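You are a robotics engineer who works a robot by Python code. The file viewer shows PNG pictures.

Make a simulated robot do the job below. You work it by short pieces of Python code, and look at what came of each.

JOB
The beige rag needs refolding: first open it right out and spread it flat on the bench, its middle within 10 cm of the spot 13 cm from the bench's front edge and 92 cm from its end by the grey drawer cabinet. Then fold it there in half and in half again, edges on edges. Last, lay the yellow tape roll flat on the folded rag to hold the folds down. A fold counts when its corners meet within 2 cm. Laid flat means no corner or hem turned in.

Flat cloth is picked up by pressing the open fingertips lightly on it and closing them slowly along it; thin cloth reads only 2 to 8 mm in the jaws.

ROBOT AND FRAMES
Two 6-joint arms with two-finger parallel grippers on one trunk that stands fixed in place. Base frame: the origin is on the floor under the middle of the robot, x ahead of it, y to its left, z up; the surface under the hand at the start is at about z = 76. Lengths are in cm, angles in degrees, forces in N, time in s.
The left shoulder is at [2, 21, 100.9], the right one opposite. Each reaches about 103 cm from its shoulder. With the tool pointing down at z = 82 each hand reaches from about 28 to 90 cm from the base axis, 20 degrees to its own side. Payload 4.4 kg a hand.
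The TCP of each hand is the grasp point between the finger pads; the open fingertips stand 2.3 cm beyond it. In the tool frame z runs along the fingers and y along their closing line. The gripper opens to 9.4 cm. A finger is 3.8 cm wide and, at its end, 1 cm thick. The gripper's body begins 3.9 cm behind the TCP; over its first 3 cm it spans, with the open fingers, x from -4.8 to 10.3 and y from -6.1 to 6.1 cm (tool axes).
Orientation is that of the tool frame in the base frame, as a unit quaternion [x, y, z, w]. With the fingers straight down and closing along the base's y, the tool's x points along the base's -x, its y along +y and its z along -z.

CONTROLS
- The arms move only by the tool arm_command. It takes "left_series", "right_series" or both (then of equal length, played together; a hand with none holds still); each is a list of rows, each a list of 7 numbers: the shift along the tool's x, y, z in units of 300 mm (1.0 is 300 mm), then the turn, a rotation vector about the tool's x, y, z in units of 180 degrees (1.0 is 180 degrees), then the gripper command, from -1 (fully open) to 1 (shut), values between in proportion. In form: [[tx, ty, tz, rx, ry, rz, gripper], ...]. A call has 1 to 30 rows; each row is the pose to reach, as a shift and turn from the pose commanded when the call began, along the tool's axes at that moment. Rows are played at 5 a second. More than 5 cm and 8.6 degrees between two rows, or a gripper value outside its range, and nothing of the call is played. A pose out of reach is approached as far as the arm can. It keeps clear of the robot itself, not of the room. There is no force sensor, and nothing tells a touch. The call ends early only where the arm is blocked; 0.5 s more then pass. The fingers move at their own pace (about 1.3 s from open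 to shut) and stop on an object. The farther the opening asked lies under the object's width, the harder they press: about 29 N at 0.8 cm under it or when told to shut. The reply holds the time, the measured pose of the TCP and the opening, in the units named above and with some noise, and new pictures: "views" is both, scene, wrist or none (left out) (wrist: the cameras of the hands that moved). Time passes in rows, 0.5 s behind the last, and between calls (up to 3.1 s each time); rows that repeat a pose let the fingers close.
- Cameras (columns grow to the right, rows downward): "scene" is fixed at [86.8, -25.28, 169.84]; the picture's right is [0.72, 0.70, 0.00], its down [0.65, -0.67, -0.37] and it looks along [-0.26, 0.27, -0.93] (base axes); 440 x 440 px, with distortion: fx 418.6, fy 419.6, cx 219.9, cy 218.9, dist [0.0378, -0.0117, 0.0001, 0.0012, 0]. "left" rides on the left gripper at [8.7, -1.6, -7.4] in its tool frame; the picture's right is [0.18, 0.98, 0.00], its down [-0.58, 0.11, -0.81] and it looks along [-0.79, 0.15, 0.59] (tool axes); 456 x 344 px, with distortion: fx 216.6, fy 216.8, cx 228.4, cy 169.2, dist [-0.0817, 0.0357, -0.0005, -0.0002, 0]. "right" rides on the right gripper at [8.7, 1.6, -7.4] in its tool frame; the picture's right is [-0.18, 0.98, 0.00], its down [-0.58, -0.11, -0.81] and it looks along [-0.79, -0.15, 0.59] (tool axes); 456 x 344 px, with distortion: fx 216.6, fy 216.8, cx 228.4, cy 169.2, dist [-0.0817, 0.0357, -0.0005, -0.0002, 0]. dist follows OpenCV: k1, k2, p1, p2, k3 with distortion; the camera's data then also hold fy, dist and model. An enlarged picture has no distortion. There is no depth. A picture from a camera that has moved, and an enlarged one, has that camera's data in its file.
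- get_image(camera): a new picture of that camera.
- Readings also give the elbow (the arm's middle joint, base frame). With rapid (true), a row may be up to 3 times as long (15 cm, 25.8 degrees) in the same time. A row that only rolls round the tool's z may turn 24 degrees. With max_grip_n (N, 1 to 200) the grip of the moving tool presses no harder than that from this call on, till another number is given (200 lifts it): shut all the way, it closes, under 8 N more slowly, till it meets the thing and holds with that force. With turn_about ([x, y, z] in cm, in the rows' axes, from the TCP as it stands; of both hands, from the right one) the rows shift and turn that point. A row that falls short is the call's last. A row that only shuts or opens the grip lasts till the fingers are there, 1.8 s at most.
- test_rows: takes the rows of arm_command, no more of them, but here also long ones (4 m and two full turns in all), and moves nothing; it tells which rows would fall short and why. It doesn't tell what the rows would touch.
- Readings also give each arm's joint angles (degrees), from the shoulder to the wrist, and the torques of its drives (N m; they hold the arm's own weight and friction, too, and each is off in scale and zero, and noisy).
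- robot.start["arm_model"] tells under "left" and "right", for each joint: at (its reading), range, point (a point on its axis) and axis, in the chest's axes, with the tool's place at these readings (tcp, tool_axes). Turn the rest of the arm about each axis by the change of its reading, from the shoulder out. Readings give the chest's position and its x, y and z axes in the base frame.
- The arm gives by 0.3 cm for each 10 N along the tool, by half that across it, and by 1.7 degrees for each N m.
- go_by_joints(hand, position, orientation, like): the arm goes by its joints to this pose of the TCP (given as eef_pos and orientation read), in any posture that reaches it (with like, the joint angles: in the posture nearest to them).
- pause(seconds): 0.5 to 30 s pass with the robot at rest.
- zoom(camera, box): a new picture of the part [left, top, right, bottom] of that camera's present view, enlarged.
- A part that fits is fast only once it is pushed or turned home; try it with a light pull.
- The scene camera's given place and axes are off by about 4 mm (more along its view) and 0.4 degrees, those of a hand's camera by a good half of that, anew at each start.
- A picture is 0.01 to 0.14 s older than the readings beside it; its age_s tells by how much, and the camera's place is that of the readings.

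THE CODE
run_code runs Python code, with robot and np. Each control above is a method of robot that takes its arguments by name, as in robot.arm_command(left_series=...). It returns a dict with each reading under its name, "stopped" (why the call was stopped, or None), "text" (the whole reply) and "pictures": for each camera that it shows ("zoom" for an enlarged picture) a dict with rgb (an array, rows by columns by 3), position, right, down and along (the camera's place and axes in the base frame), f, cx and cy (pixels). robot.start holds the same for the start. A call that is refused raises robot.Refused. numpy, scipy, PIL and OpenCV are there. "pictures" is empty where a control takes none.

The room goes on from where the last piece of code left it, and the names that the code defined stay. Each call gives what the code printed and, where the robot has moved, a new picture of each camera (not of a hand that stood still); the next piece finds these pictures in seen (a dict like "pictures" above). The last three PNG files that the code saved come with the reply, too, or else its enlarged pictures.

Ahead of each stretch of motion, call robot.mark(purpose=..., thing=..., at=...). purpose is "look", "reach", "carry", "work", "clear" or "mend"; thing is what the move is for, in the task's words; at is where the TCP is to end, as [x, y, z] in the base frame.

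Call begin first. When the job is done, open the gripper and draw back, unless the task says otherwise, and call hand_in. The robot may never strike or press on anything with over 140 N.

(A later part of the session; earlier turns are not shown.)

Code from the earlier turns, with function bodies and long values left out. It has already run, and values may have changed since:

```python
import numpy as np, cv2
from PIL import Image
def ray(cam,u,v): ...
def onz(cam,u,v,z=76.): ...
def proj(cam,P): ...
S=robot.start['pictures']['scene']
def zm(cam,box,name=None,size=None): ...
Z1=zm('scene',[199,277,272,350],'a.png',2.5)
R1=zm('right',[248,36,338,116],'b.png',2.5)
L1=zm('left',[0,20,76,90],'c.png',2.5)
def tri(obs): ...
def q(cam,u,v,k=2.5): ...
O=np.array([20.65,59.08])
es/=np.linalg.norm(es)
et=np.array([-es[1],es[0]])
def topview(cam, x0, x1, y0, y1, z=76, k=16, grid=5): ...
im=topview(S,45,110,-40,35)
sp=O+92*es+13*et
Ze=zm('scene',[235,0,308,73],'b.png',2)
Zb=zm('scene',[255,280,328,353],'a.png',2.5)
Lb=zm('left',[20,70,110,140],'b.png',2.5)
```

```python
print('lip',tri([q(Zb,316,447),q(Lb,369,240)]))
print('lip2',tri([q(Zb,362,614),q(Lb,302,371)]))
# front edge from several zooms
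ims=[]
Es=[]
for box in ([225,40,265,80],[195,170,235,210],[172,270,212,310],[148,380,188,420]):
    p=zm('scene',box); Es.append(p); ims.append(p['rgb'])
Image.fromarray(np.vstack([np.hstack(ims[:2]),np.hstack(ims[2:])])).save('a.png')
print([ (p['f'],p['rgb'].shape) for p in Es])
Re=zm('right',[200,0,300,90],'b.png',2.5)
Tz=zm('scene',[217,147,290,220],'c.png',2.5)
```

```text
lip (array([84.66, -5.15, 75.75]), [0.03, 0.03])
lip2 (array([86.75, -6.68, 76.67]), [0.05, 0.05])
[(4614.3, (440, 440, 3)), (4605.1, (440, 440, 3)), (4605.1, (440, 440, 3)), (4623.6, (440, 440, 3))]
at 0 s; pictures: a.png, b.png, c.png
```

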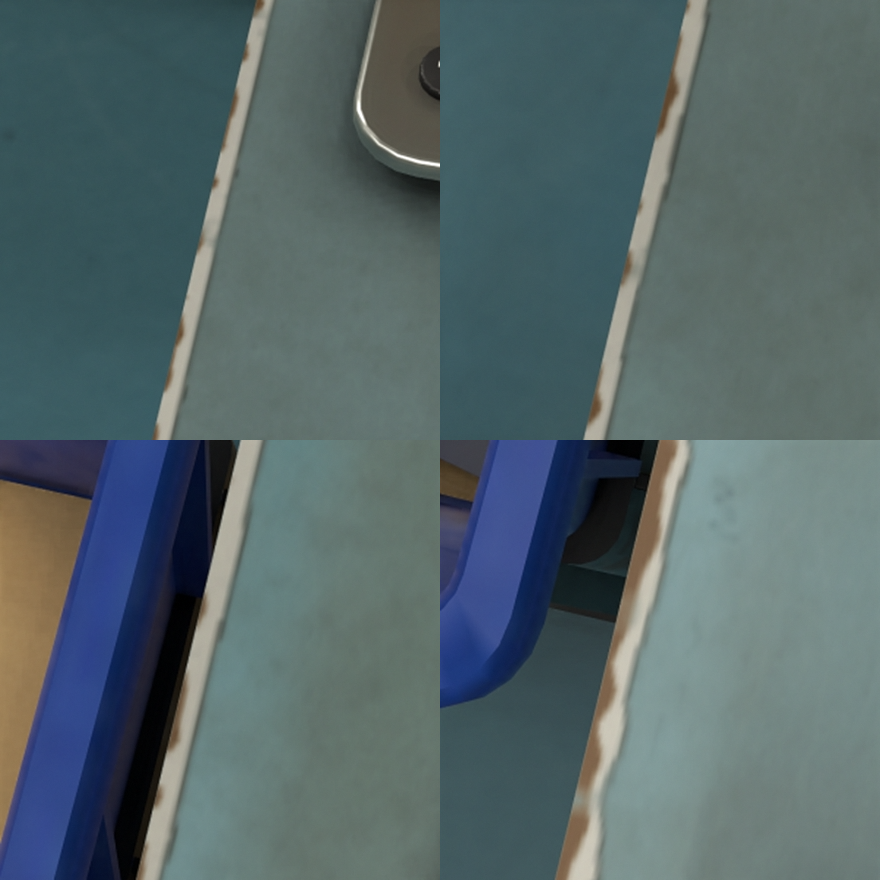

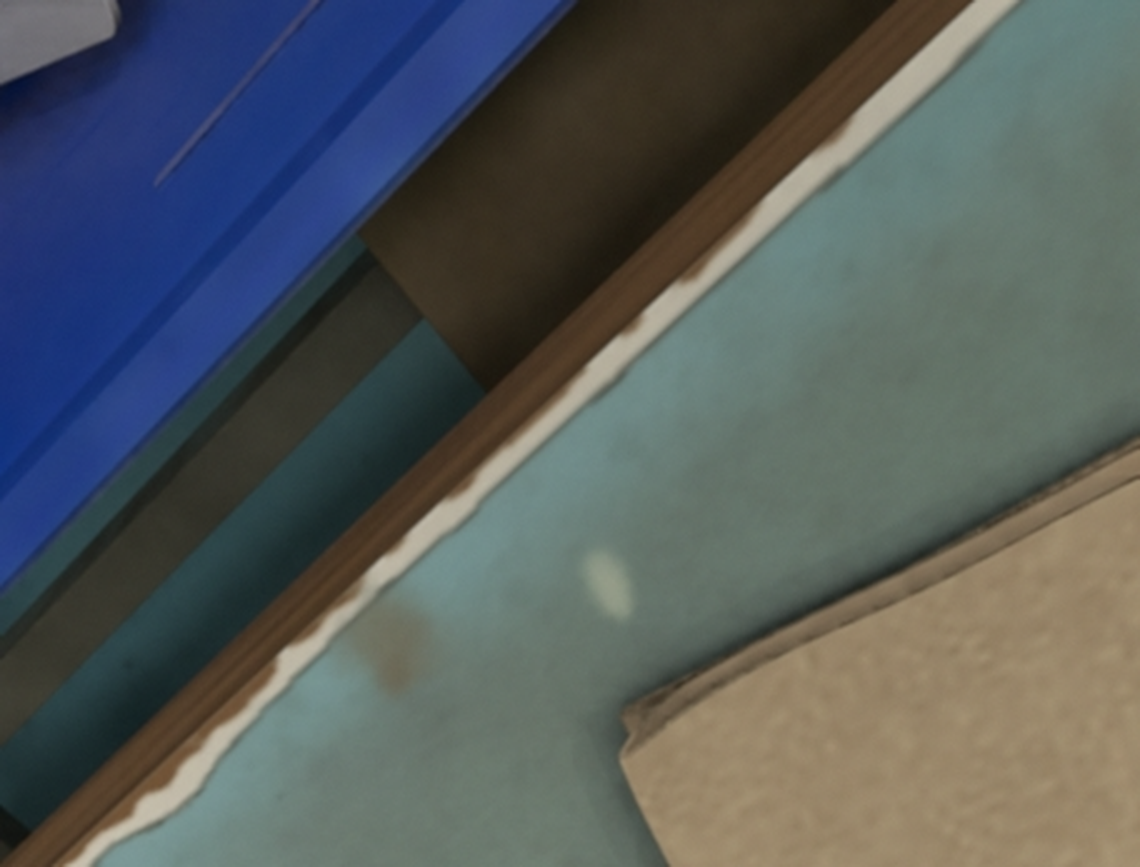

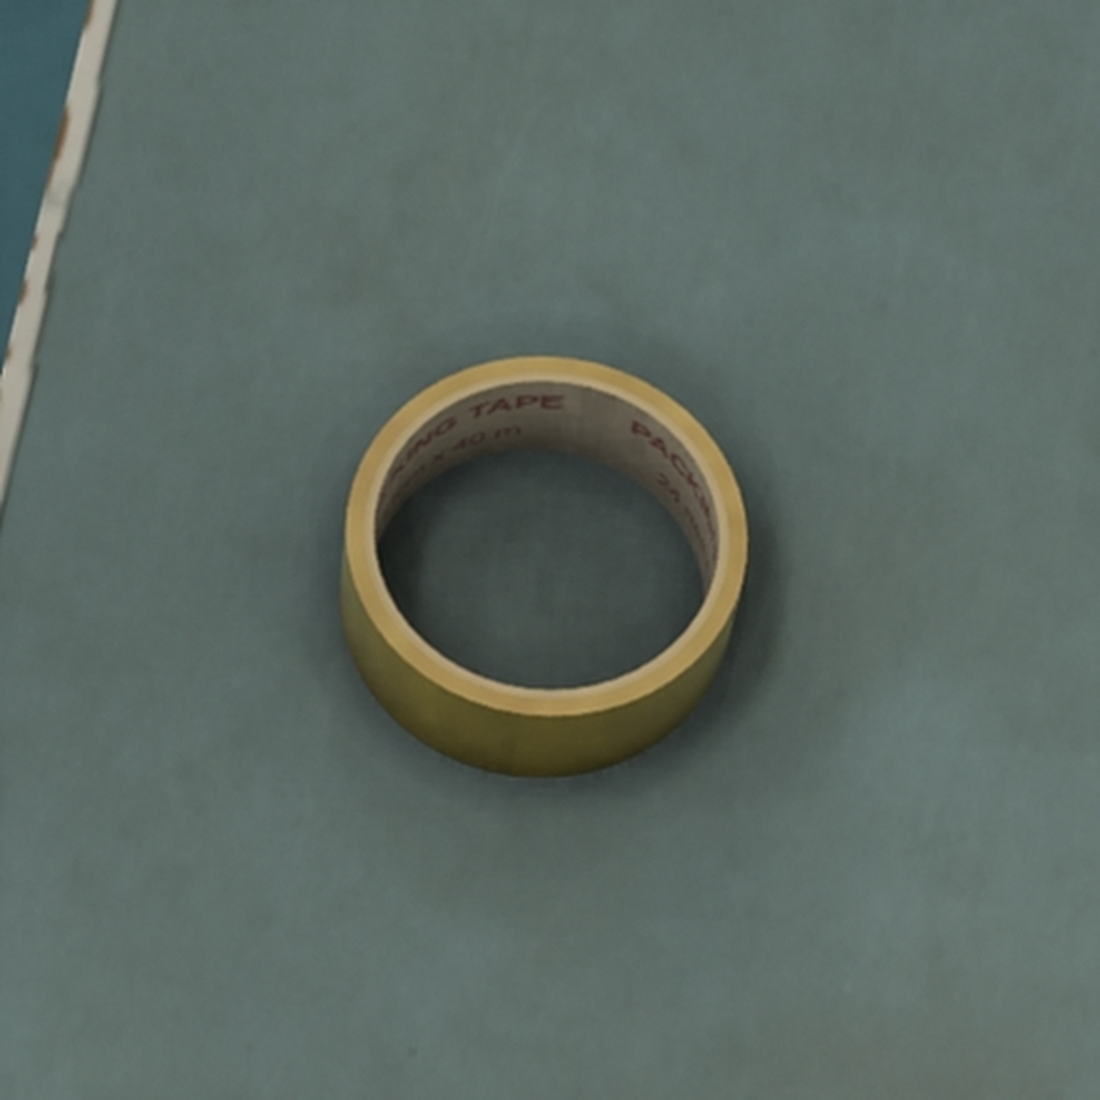

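```python
ZT=75.7
pts=[onz(Es[0],254,0,ZT),onz(Es[0],155,439,ZT),onz(Es[1],687-440,0,ZT),onz(Es[1],584-440,439,ZT),onz(Es[2],241,0,ZT),onz(Es[2],137,439,ZT),onz(Es[3],660-440,0,ZT),onz(Es[3],556-440,439,ZT)]
pts=np.array(pts)[:,:2]
c=pts.mean(0); U,Sg,Vt=np.linalg.svd(pts-c); d=Vt[0]*np.sign(Vt[0][0]); print(pts,d,np.degrees(np.arctan2(d[1],d[0])))
cor=onz(*q(Ze,262,50,2),ZT)[:2]; print(cor,(cor-c)@np.array([-d[1],d[0]]))
es=d; et=np.array([-d[1],d[0]]); O=c+es*((cor-c)@es)
def st(P): P=np.array(P)[...,:2]-O; return np.stack([P@es,P@et],-1)
def xy(s,t): return O+s*es+t*et
print('O',O,'spot',xy(92,13))
print('edge by right cam',st(onz(*q(Re,975,0),ZT)),st(onz(*q(Re,365,580),ZT)))
for n,P in dict(lip=(84.66,-5.15),lip2=(86.75,-6.68),body=onz(*q(Zb,405,600),76.5),body2=onz(*q(Zb,380,740),76.5),A=(72.6,-8.3),B=(81.85,-5.3),C=(85.3,-15.5),D=(76,-18.6)).items(): print(n,st(P))
for zt in (78.0,78.1,78.2):
    P=np.array([onz(*q(Tz,u,v),zt) for u,v in [(346,530),(748,540),(546,356),(546,715)]]); print(P.mean(0),np.linalg.norm(P[0]-P[1]),np.linalg.norm(P[2]-P[3]), onz(*q(Tz,544,777),ZT),P[3])
help(robot.test_rows); help(robot.arm_command)
```

```text
[[ 27.75  47.53]
 [ 35.7   35.19]
 [ 50.93  10.92]
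 [ 56.95   1.44]
 [ 65.13 -11.51]
 [ 70.12 -19.39]
 [ 77.94 -31.74]
 [ 82.06 -38.27]] [ 0.53 -0.85] -57.69701953380092
[20.22 59.51] -0.015036027254354718
O [20.23 59.52] spot [ 80.38 -11.29]
edge by right cam [84.73 -0.14] [97.48 -0.05]
lip [89.09 19.9 ]
lip2 [91.5  20.85]
body [91.16 21.4 ]
body2 [93.19 21.35]
A [85.31  8.02]
B [87.72 17.44]
C [98.18 14.91]
D [95.83  5.39]
[60.49 13.65 78.  ] 6.516156987213391 6.497531433164897 [62.79 11.32 75.7 ] [62.66 11.26 78.  ]
[60.52 13.61 78.1 ] 6.509061868542647 6.490456594931925 [62.79 11.32 75.7 ] [62.69 11.22 78.1 ]
[60.55 13.57 78.2 ] 6.501966749871888 6.483381756698942 [62.79 11.32 75.7 ] [62.72 11.18 78.2 ]
Help on function call in module __main__:

call(**given)

Help on function call in module __main__:

call(**given)
at 0 s; pictures: none, as the robot has not moved
```

```python
from scipy.spatial.transform import Rotation as Rot, Slerp
from scipy.interpolate import PchipInterpolator, CubicSpline
from scipy.optimize import least_squares
R0=np.diag([-1.,1,-1])
def uv(a): return np.array([np.cos(np.radians(a)),np.sin(np.radians(a)),0.])
def ori(cam_dir,lean=0,lean_dir=0):
    "tool down, camera side toward cam_dir (deg); the hand's top leans by lean toward lean_dir"
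    R=Rot.from_euler('z',cam_dir-180,degrees=True).as_matrix()@R0
    return Rot.from_rotvec(np.radians(lean)*np.cross([0,0,1.],uv(lean_dir))).as_matrix()@R
TIP=2.3
def tcp(tip,R): return np.array(tip,float)-TIP*R[:,2]
def gv(w): return float(np.clip(1-2*w/9.4,-1,1))
CH=np.array(robot.start['chest position'])
AM=robot.start['arm_model']
def fk(h,qq,allp=False):
    m=AM[h]; R=np.eye(3); t=np.zeros(3); P=[]
    for i in range(7):
        p=np.array(m['point'][i]); P.append(R@p+t+CH)
        a=np.array(m['axis'][i])
        if np.linalg.norm(a)<.5: continue
        Ri=Rot.from_rotvec(a/np.linalg.norm(a)*np.radians(qq[i]-m['at'][i])).as_matrix()
        t=t+R@(p-Ri@p); R=R@Ri
    out=(R@np.array(m['tcp'])+t+CH, R@np.array(m['tool_axes']).T)
    return out+(np.array(P),) if allp else out
def ik(h,p,R,q0=None):
    m=AM[h]; q0=np.array(m['at'] if q0 is None else q0,float); idx=[0,1,3,4,5,6]; rg=np.array(m['range'])[idx]
    def f(x):
        qq=np.zeros(7); qq[idx]=x; pp,RR=fk(h,qq)
        return np.r_[pp-p,20*Rot.from_matrix(RR@R.T).as_rotvec()]
    s=least_squares(f,np.clip(q0[idx],rg[:,0]+.01,rg[:,1]-.01),bounds=(rg[:,0],rg[:,1]))
    qq=np.zeros(7); qq[idx]=s.x; return qq,float(np.linalg.norm(s.fun))
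last=robot.start
CMD={h:dict(p=np.array(last[h+'_eef_pos'],float),R=Rot.from_quat(last[h+'_orientation']).as_matrix(),w=9.4) for h in('left','right')}
for h in CMD: print(h,CMD[h]['p'],fk(h,last[h+'_joint angles'])[0])
def P3(s,t,z): return np.r_[xy(s,t),z]
tests=[('right',(74,-9,76),ori(240.5)),('left',(74,-9,76),ori(60.5)),('left',(74,-9,76),ori(240.5)),('right',(81,-13,81),ori(225,40,-40)),
('right',P3(93,12,100),ori(167)),('left',P3(76,12,100),ori(77)),('right',P3(93,18,96),ori(167)),('right',P3(93,18,96),ori(167,25,212)),('left',P3(76,18,96),ori(77)),('right',P3(93,1,76),ori(167)),('left',P3(76,1,76),ori(77)),
('right',P3(93,19,76),ori(212)),('right',P3(93,19,76),ori(212,15,190)),('left',P3(76,19,76),ori(122)),('left',P3(88,19,76),ori(122))]
for h,tip,R in tests:
    qq,e=ik(h,tcp(tip,R),R); print(h,np.round(tip,1),np.round(qq),round(e,2))
```

```text
left [ 63.77  26.66 105.2 ] [ 63.71  26.76 105.25]
right [ 62.97 -21.26 105.32] [ 63.03 -21.16 105.27]
right [74 -9 76] [-12.  65.   0.  78. -28.  45. -27.] 0.0
left [74 -9 76] [-25.  76.   0.  62. -23.  54. -79.] 0.0
left [74 -9 76] [-25.  76.   0.  62. -23.  54. 101.] 0.0
right [ 81 -13  81] [ -3.  87.   0.  10.   9. 106. -35.] 3.58
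right [ 80.1 -12.7 100. ] [-15.  58.   0.  51. -20.  77.  34.] 0.0
left [ 71.    1.7 100. ] [-25.  50.   0.  74. -20.  66. -68.] 0.0
right [85.1 -9.5 96. ] [-15.  78.   0.  15. -19.  92.  28.] 0.37
right [85.1 -9.5 96. ] [-13.  56.   0.  62. -15.  43.  32.] 0.0
left [76.1  4.9 96. ] [-20.  57.   0.  64. -20.  68. -73.] 0.0
right [ 70.8 -18.6  76. ] [ -5.  58.   0.  89. -32.  40.  45.] 0.0
left [61.7 -4.2 76. ] [-26.  61.   0.  98. -34.  34. -47.] 0.0
right [86.  -8.9 76. ] [-11.  91.   0.  15. -20.  78. -16.] 0.14
right [86.  -8.9 76. ] [-11.  74.   0.  57. -30.  41.  -3.] 0.0
left [76.9  5.4 76. ] [-15.  70.   0.  67. -25.  51. -26.] 0.0
left [83.3 -4.7 76. ] [-20.  94.   0.  15. -19.  78. -33.] 0.5
at 0 s; pictures: none, as the robot has not moved
```

```python
from scipy.spatial.transform import RotationSpline
def tipof(h): return CMD[h]['p']+TIP*CMD[h]['R'][:,2]
def ease(x,a=0.25):
    # trapezoid speed profile
    x=np.asarray(x,float); v=1/(1-a)
    return np.where(x<a,v*x*x/(2*a),np.where(x>1-a,1-v*(1-x)**2/(2*a),v*(x-a/2)))
def path(h,wps,n,knots=None,a=0.25):
    "wps: list of (tip,R,w); returns n poses (tcp,R,w)"
    W=[(tipof(h),CMD[h]['R'],CMD[h]['w'])]+[(np.array(t,float),R,w) for t,R,w in wps]
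    T=np.array([w[0] for w in W]); Rs=Rot.from_matrix(np.array([w[1] for w in W])); ws=np.array([w[2] for w in W],float)
    if knots is None:
        d=np.maximum(np.linalg.norm(np.diff(T,axis=0),axis=1),np.degrees((Rs[1:]*Rs[:-1].inv()).magnitude())*0.4)+1e-3
        k=np.r_[0,np.cumsum(d)]/d.sum()
    else: k=np.r_[0,knots]
    u=np.clip(ease(np.arange(1,n+1)/n,a),0,1) if a else np.arange(1,n+1)/n
    Tp=PchipInterpolator(k,T)(u); Rp=Slerp(k,Rs)(np.clip(u,0,k[-1])).as_matrix(); wp=np.interp(u,k,ws)
    # no change of opening under 0.35 cm
    cur=CMD[h]['w']; out=[]
    for i in range(n):
        if abs(wp[i]-cur)>=0.35 and (abs(wp[i]-ws[-1])>=0.35 or abs(wp[i]-ws[-1])<1e-6): cur=wp[i]
        out.append((tcp(Tp[i],Rp[i]),Rp[i],cur))
    return out
def rows(h,poses):
    p0,Rc=CMD[h]['p'],CMD[h]['R']
    return [[*map(float,Rc.T@(p-p0)/30),*map(float,Rot.from_matrix(Rc.T@R).as_rotvec()/np.pi),gv(w)] for p,R,w in poses]
def steps(h,poses):
    P=[(CMD[h]['p'],CMD[h]['R'])]+[(p,R) for p,R,w in poses]
    return max(np.linalg.norm(a[0]-b[0]) for a,b in zip(P,P[1:])),max(np.degrees(Rot.from_matrix(a[1].T@b[1]).magnitude()) for a,b in zip(P,P[1:]))
def report(r):
    print('stopped:',r.get('stopped'),'clock',r.get('clock'))
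    for h in('left','right'):
        if h+'_eef_pos' not in r: continue
        R=Rot.from_quat(r[h+'_orientation']).as_matrix(); p=np.array(r[h+'_eef_pos'])
        print(h,'tip',p+TIP*R[:,2],'err',p-CMD[h]['p'],'rot err',np.degrees(Rot.from_matrix(R@CMD[h]['R'].T).as_rotvec()),'w',r[h+'_grip_width'],'tq',r[h+'_joint torques'])
def test(**k):
    for h,ps in k.items(): print(h,'max step',np.round(steps(h,ps),2))
    r=robot.test_rows(**{h+'_series':rows(h,ps) for h,ps in k.items()}); print(r['text'])
LOG=[]
def go(left=None,right=None,views='none',**kw):
    global last
    k={h:ps for h,ps in(('left',left),('right',right)) if ps is not None}
    r=robot.arm_command(views=views,**{h+'_series':rows(h,ps) for h,ps in k.items()},**kw)
    for h,ps in k.items(): CMD[h]=dict(p=ps[-1][0].copy(),R=ps[-1][1].copy(),w=ps[-1][2])
    last=r; LOG.append(r); report(r)
    if r['stopped']: print(r['text'])
    return r
for h in CMD: CMD[h]['R']=R0.copy()
CMD['left']['p']=np.array([63.73,26.69,105.22]); CMD['right']['p']=np.array([63.01,-21.22,105.3])
A=np.array([72.6,-8.3,76.3]); dg=uv(-29.5)
pr=path('right',[(np.r_[(A+2.6*dg)[:2],80.5],ori(240.5),3.2)],19)
pl=path('left',[((80.0,5.0,87),ori(60.5),3.2)],19)
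test(left=pl,right=pr)
```

```text
left max step [2.21 8.39]
right max step [1.96 4.25]
every row is in reach
at 0 s; pictures: scene
```

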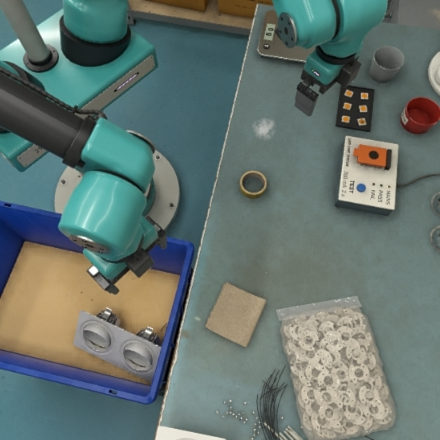

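```python
robot.mark(purpose='reach',thing='beige rag',at=[float(x) for x in pr[-1][0]])
r=go(left=pl,right=pr)
```

```text
stopped: None clock 4.2
left tip [79.92  4.95 86.97] err [-0.07 -0.05 -0.03] rot err [0.04 0.16 0.17] w 3.17 tq [-14.49, -41.68, 0.22, -9.77, -1.05, -0.1, 0.1]
right tip [74.92 -9.49 80.58] err [0.06 0.09 0.08] rot err [-0.06  0.1   0.01] w 3.18 tq [-13.01, -32.0, 2.57, -8.36, -0.85, 0.03, -0.16]
at 4 s; pictures: scene, right, left
```

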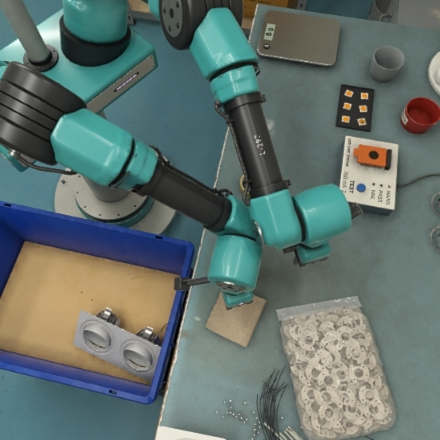

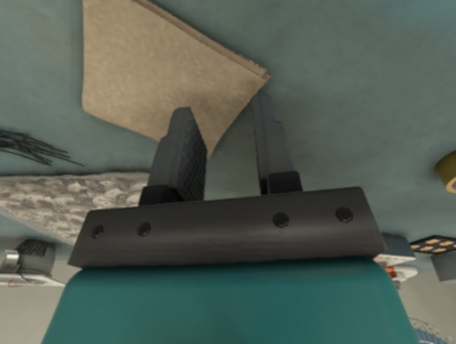

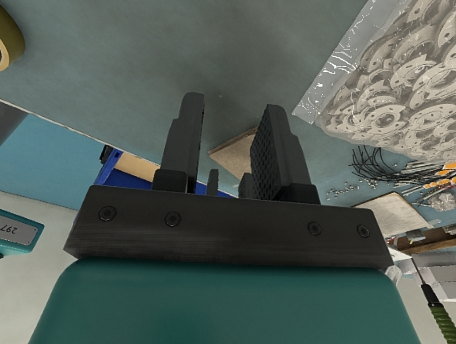

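```python
R2=zm('right',[205,45,295,125],'a.png',2.5)
L2=zm('left',[190,120,270,190],'b.png',2.5)
R2b=zm('right',[60,0,300,180],'c.png',2.5)
```

```text
at 4 s; pictures: a.png, b.png, c.png
```

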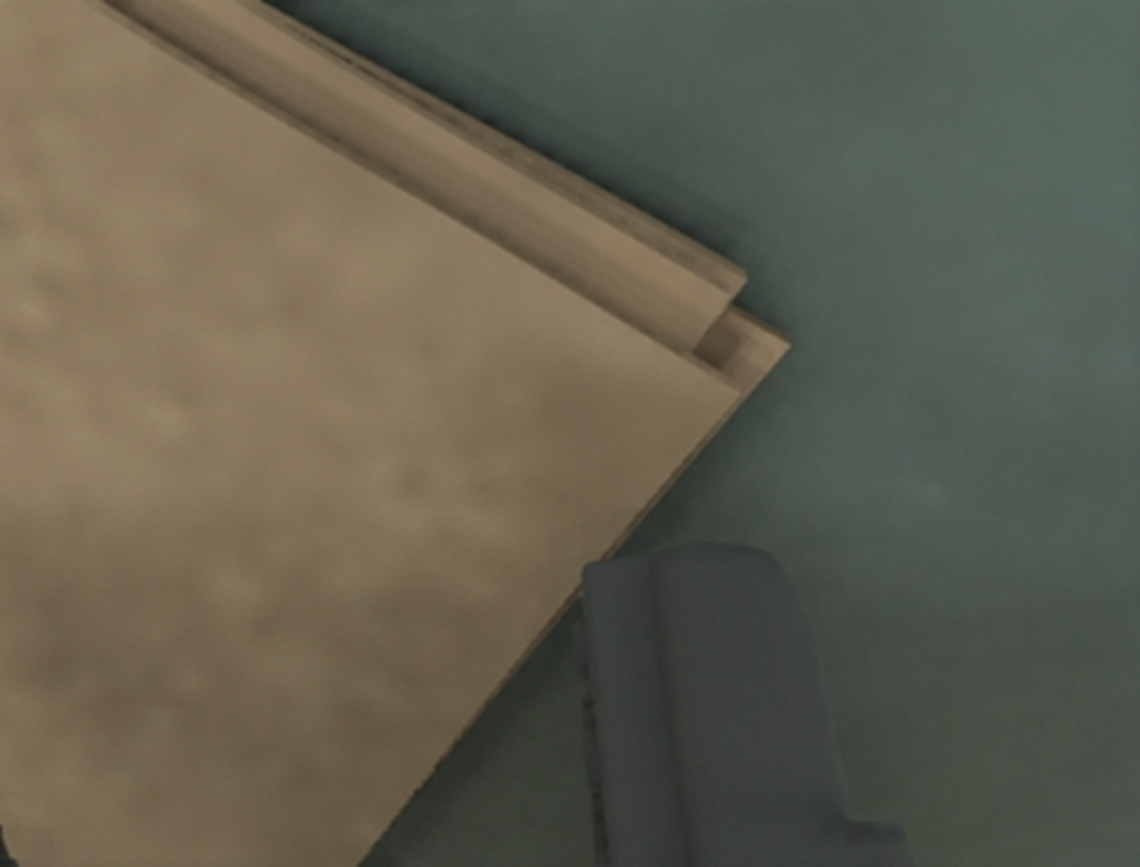

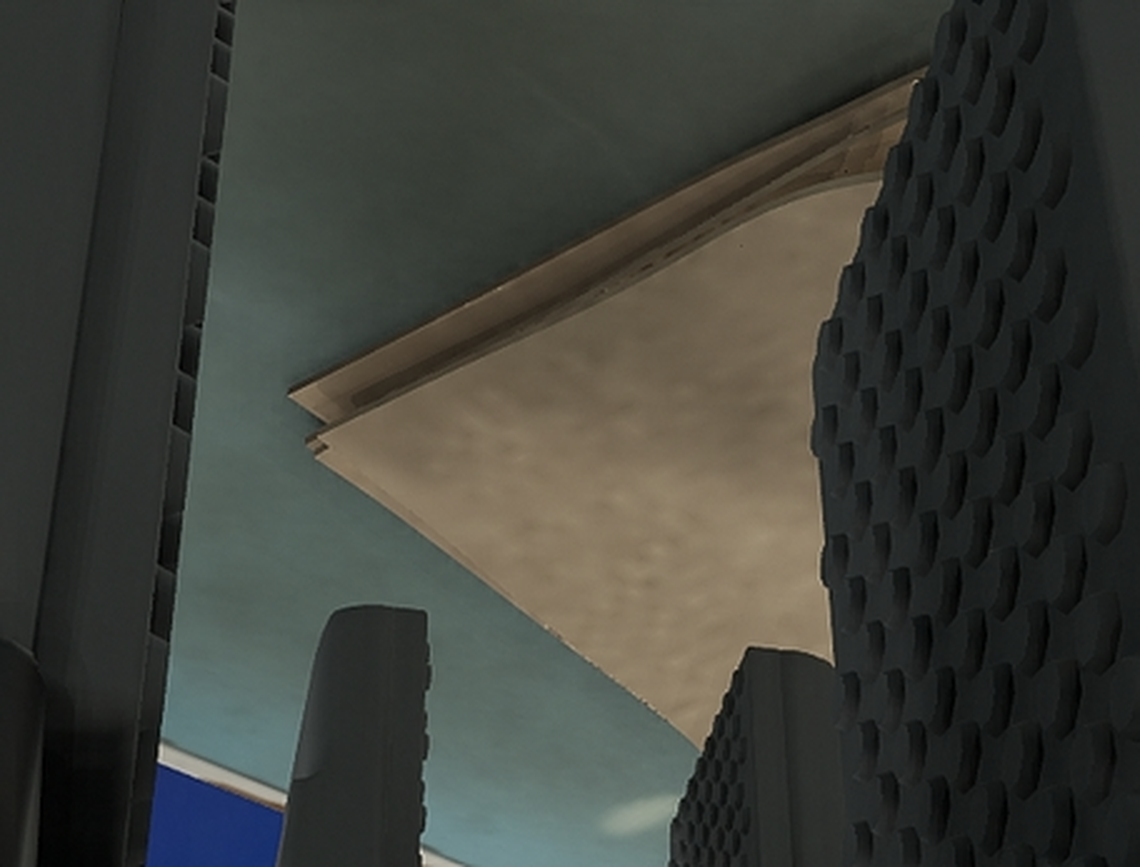

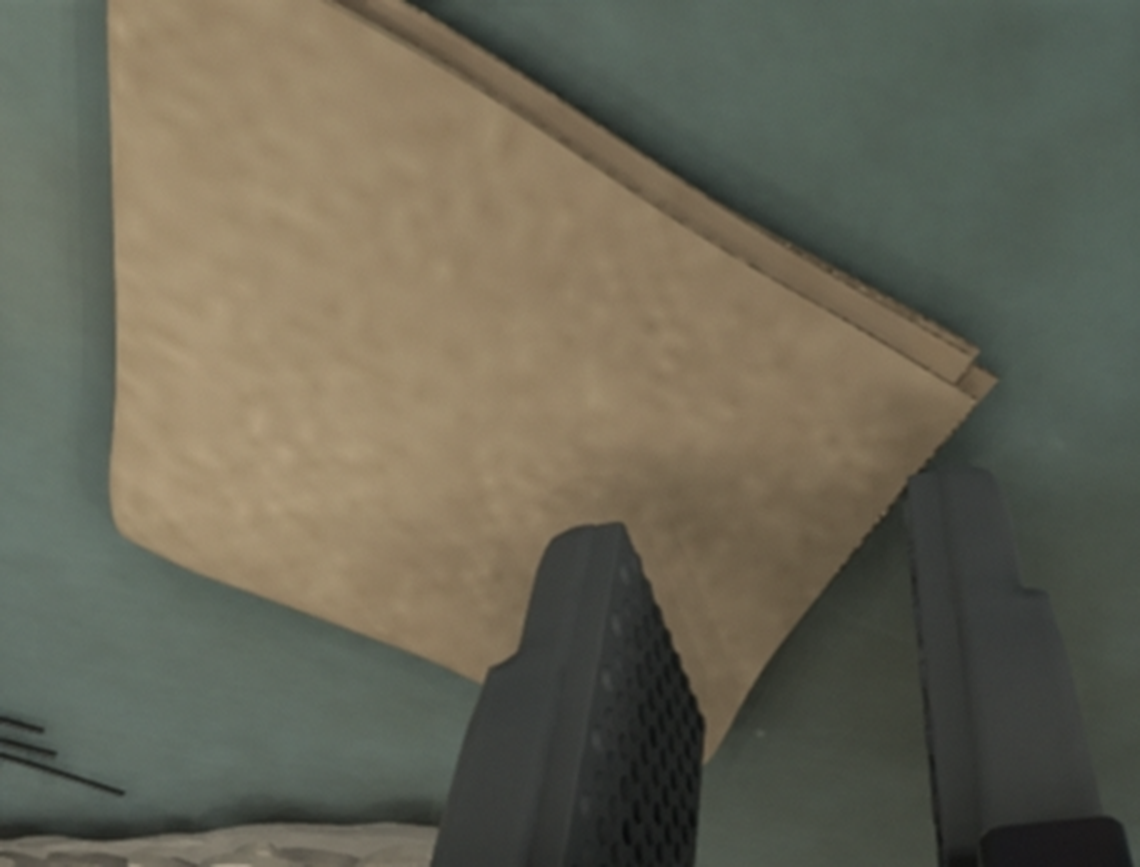

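```python
print('L4',tri([q(R2,791,346),q(L2,289,395)]),tri([q(R2,791,346),q(R1,835,86)]))
print('L1',tri([q(R2,742,391),q(L2,317,435)]),tri([q(R2,742,391),q(R1,825,126)]))
print('L3',tri([q(R2,747,277),q(L2,305,443)]))
print('L2',tri([q(R2,733,295),q(L2,315,456)]))
print('speck',tri([q(R2b,759,733),q(R1,985,524),q(L1,579,620)]))
# right finger tip corners, seen by both
def toolf(h,P,r=None):
    r=r or last; R=Rot.from_quat(r[h+'_orientation']).as_matrix(); return R.T@(np.array(P)-np.array(r[h+'_eef_pos']))
for cam,u,v in [(R2,585,567),(R2b,624,523),(R2b,909,476)]:
    p,d=ray(*q(cam,u,v)); pt=toolf('right',p); dt=toolf('right',p+d)-pt
    print('own cam, at z=2.3',pt+dt*(2.3-pt[2])/dt[2])
for cam,u,v in [(L2,427,611),(L2,748,647)]:
    p,d=ray(*q(cam,u,v)); pt=toolf('right',p); dt=toolf('right',p+d)-pt
    print('left cam, at z=2.3',pt+dt*(2.3-pt[2])/dt[2])
```

```text
L4 (array([72.22, -8.17, 76.17]), [0.07, 0.07]) (array([72.28, -7.79, 75.53]), [0.01, 0.01])
L1 (array([72.51, -8.4 , 76.67]), [0.07, 0.07]) (array([72.59, -8.03, 76.07]), [0.0, 0.0])
L3 (array([72.16, -8.85, 76.34]), [0.06, 0.06])
L2 (array([72.26, -8.91, 76.52]), [0.08, 0.08])
speck (array([80.48, -4.14, 75.85]), [0.09, 0.13, 0.05])
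own cam, at z=2.3 [1.9 1.6 2.3]
own cam, at z=2.3 [ 1.89 -1.72  2.3 ]
own cam, at z=2.3 [1.91 1.6  2.3 ]
left cam, at z=2.3 [-1.91  1.47  2.3 ]
left cam, at z=2.3 [-1.93 -1.89  2.3 ]
at 4 s; pictures: none, as the robot has not moved
```

```python
print([zm('right',[205,45,295,125])['position'] for i in range(3)])
tgt=np.array([74.72,-9.72,76.48])
pr=path('right',[(tgt,ori(240.5),3.2)],5,a=0.4)
robot.mark(purpose='reach',thing='beige rag, top corner',at=[float(x) for x in pr[-1][0]])
r=go(right=pr)
R3=zm('right',[160,60,300,165],'a.png',2.5)
L3=zm('left',[190,120,270,190],'b.png',2.5)
```

```text
[array([ 69.25, -16.19,  90.06]), array([ 69.25, -16.19,  90.06]), array([ 69.25, -16.19,  90.06])]
stopped: None clock 5.6
left tip [79.92  4.96 86.96] err [-0.08 -0.04 -0.04] rot err [-0.06  0.1   0.27] w 3.17 tq [-14.53, -41.45, 0.15, -10.24, -1.0, -0.03, 0.06]
right tip [74.91 -9.76 76.5 ] err [ 0.19 -0.04  0.02] rot err [0.   0.   0.01] w 3.18 tq [-12.19, -31.38, 2.3, -7.85, -0.68, -0.04, -0.2]
at 6 s; pictures: scene, right, a.png, b.png
```

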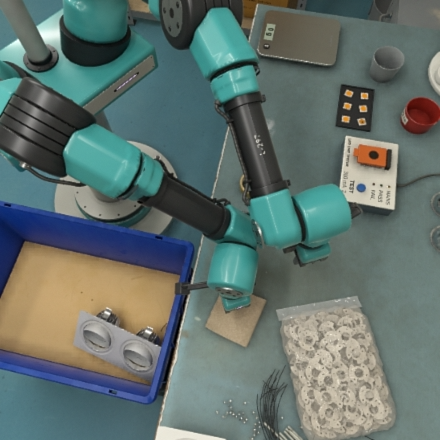

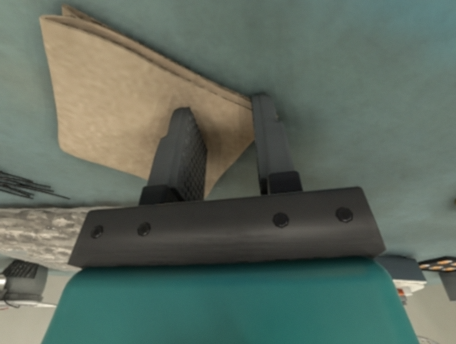

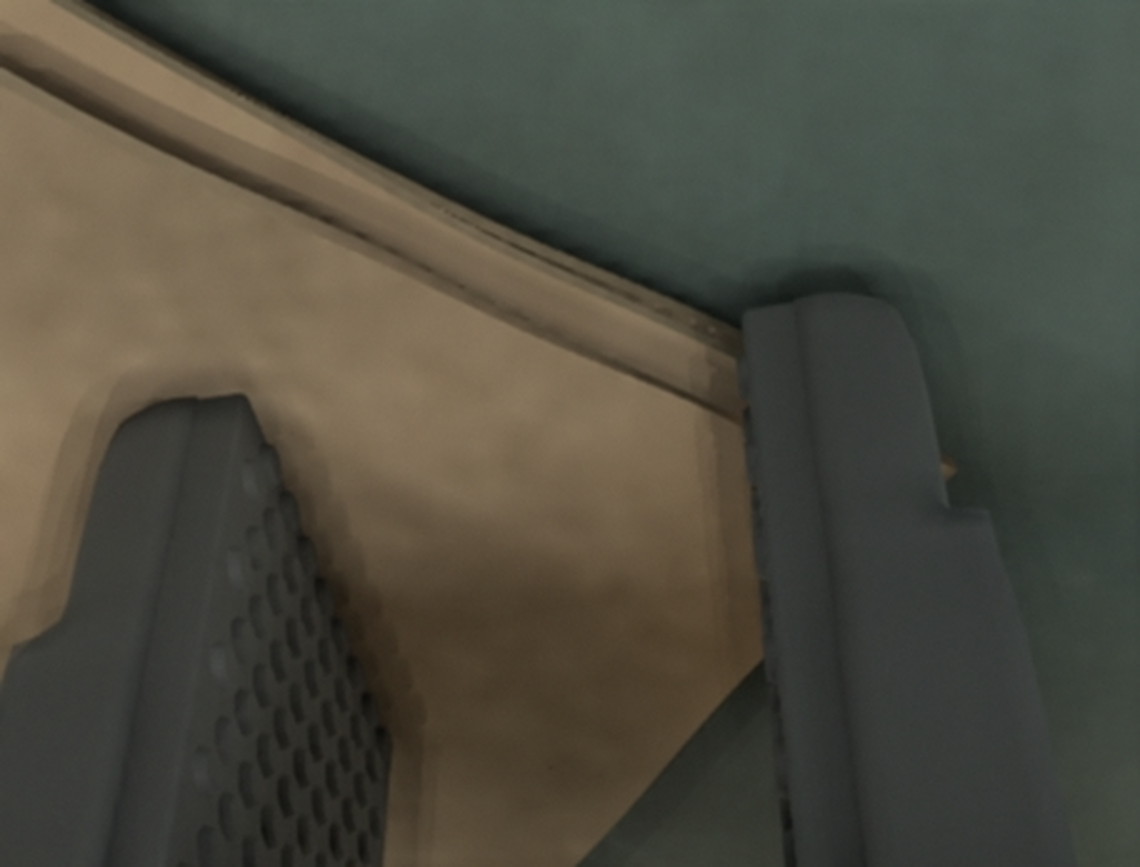

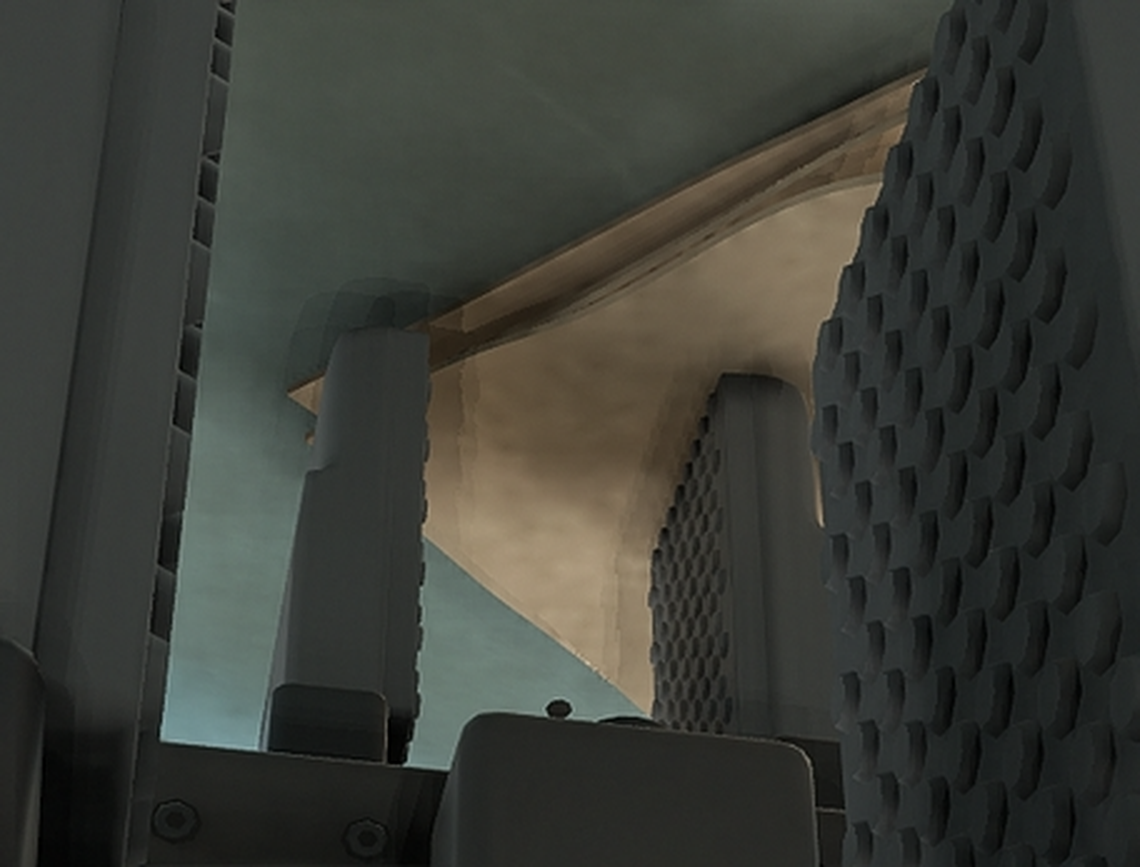

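```python
def closing(h,ws,shift,dz=0):
    "close through the openings ws; the hand shifts by `shift` (vector) per cm closed"
    w0=CMD[h]['w']; p0=CMD[h]['p']; R=CMD[h]['R']; n=len(ws)
    return [(p0+np.array(shift)*(w0-max(w,0))+np.array([0,0,dz*(i+1)/n]),R,w) for i,w in enumerate(ws)]
robot.mark(purpose='work',thing='beige rag, pinch the top corner',at=[float(x) for x in CMD['right']['p']+dg*1.5])
r=go(right=closing('right',[2.8,2.4,2.0],dg*0.5))
R3=zm('right',[160,60,300,165],'a.png',2.5)
L3=zm('left',[190,120,270,190],'b.png',2.5)
```

```text
stopped: None clock 6.6
left tip [79.92  4.95 86.96] err [-0.08 -0.05 -0.04] rot err [-0.06  0.1   0.27] w 3.17 tq [-14.63, -41.84, 0.19, -10.04, -0.97, -0.08, 0.09]
right tip [ 75.39 -10.01  76.55] err [0.16 0.01 0.07] rot err [0.04 0.16 0.01] w 1.91 tq [-11.72, -31.71, 2.21, -7.73, -0.72, 0.01, -0.16]
at 7 s; pictures: scene, right, a.png, b.png
```

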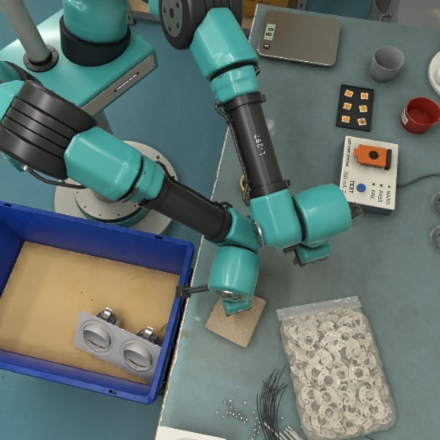

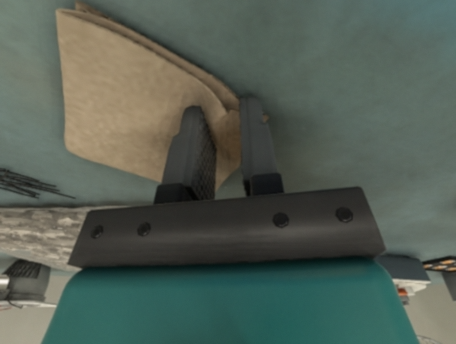

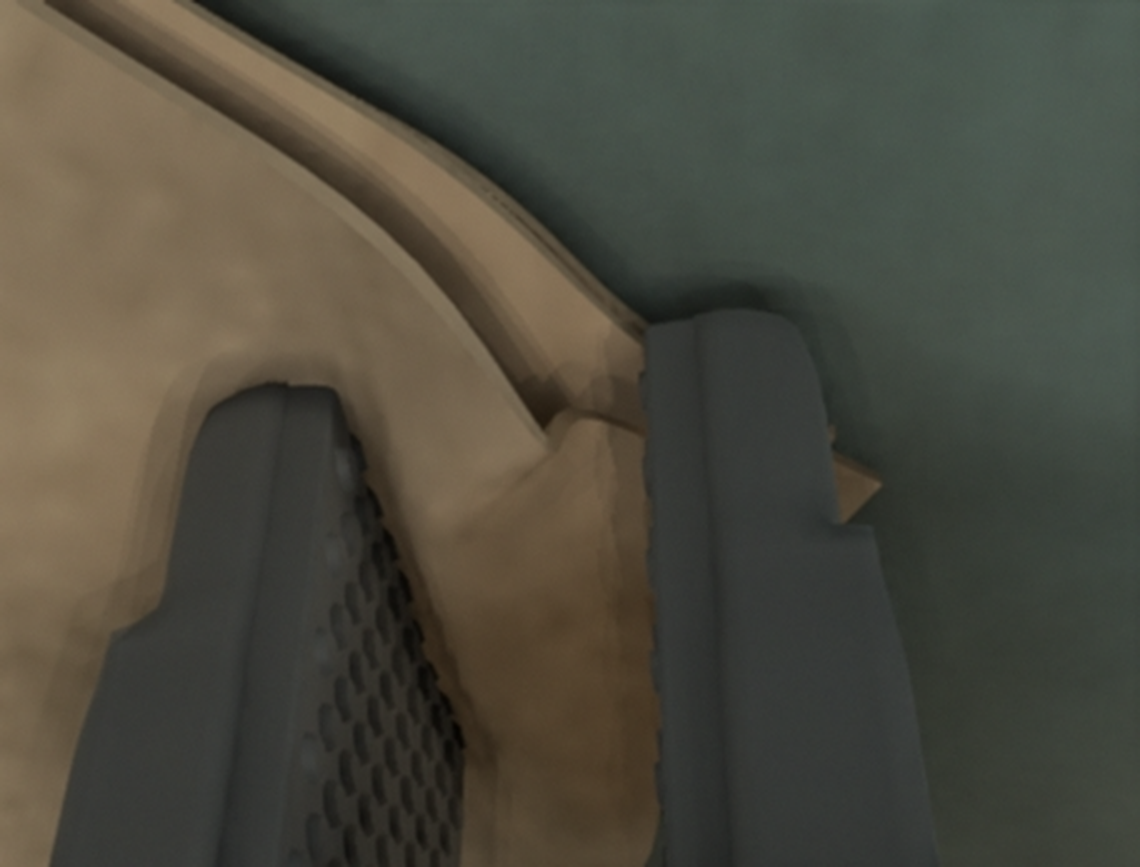

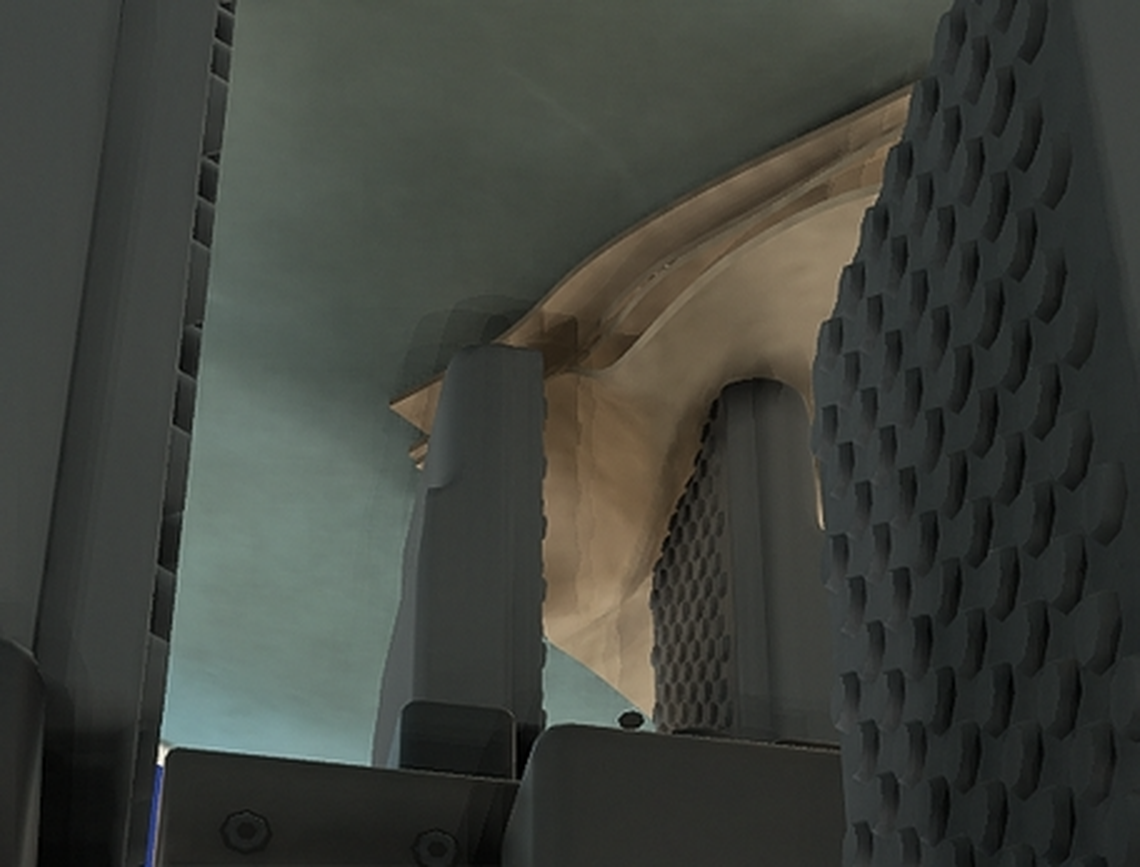

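```python
R4=zm('right',[195,85,265,140],'a.png',2.5)
L4=zm('left',[212,132,262,176],'b.png',2.5)
R4b=zm('right',[45,0,145,80],'c.png',2.5)
```

```text
at 7 s; pictures: a.png, b.png, c.png
```

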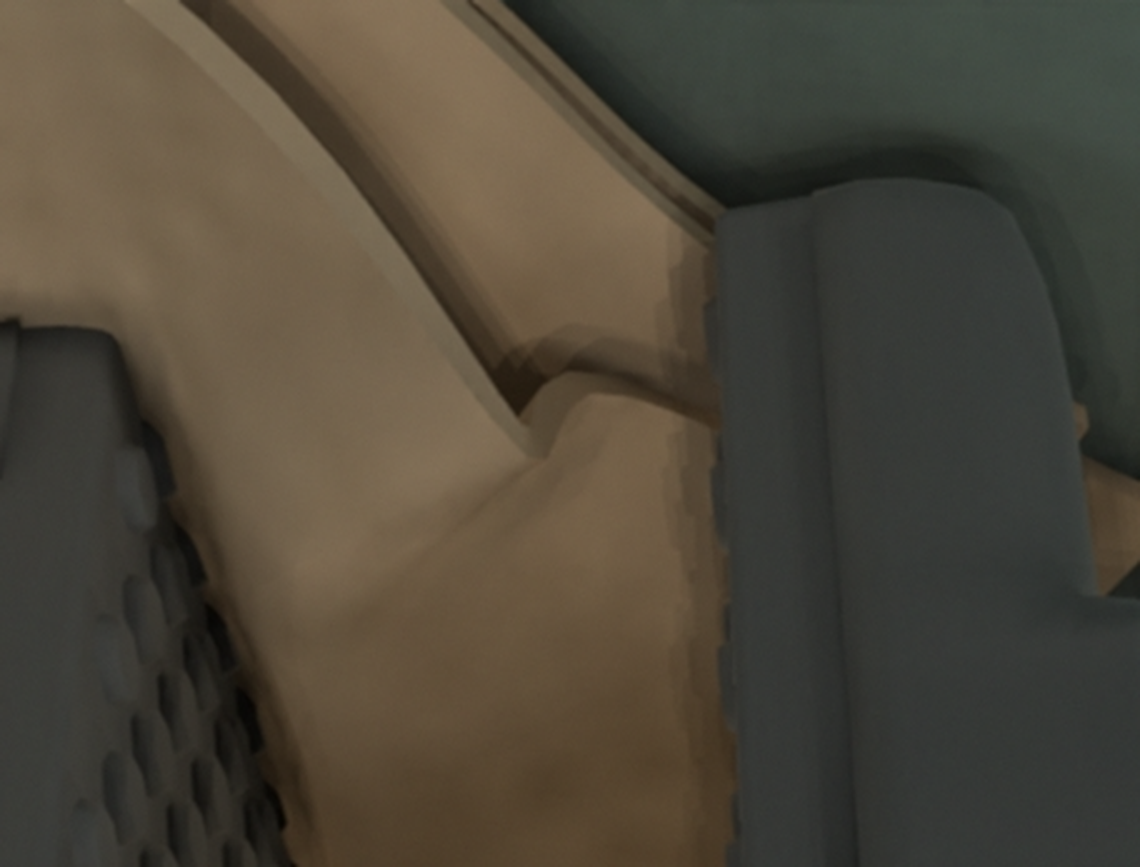

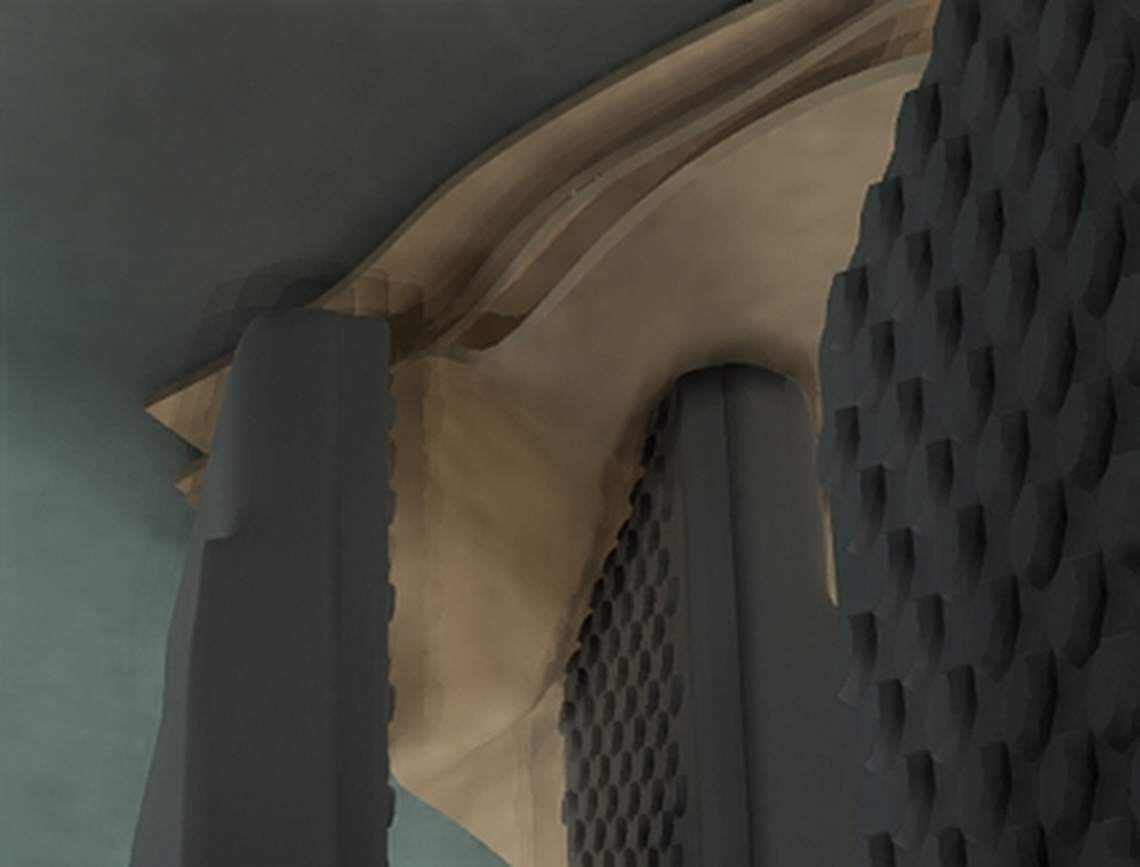

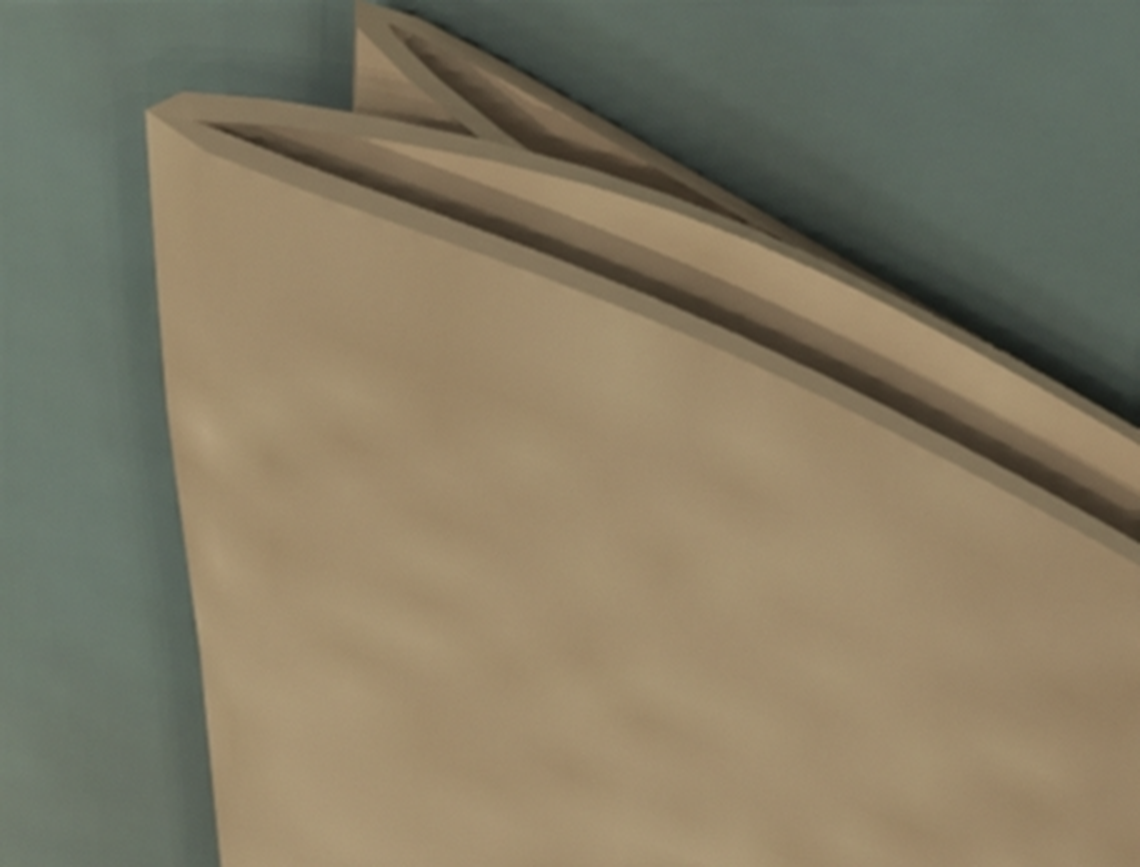

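```python
r=go(right=closing('right',[1.55,1.1],dg*0.5,dz=0.12))
R4=zm('right',[175,75,275,150],'a.png',2.5)
L4=zm('left',[212,132,262,176],'b.png',2.5)
```

```text
stopped: None clock 7.6
left tip [79.92  4.96 86.96] err [-0.08 -0.04 -0.04] rot err [-0.06  0.1   0.27] w 3.17 tq [-14.79, -41.66, 0.06, -10.35, -1.01, -0.04, 0.09]
right tip [ 75.66 -10.21  76.6 ] err [0.04 0.03 0.  ] rot err [0.04 0.16 0.01] w 1.11 tq [-12.66, -32.52, 2.3, -8.05, -0.79, 0.03, -0.19]
at 8 s; pictures: scene, right, a.png, b.png
```

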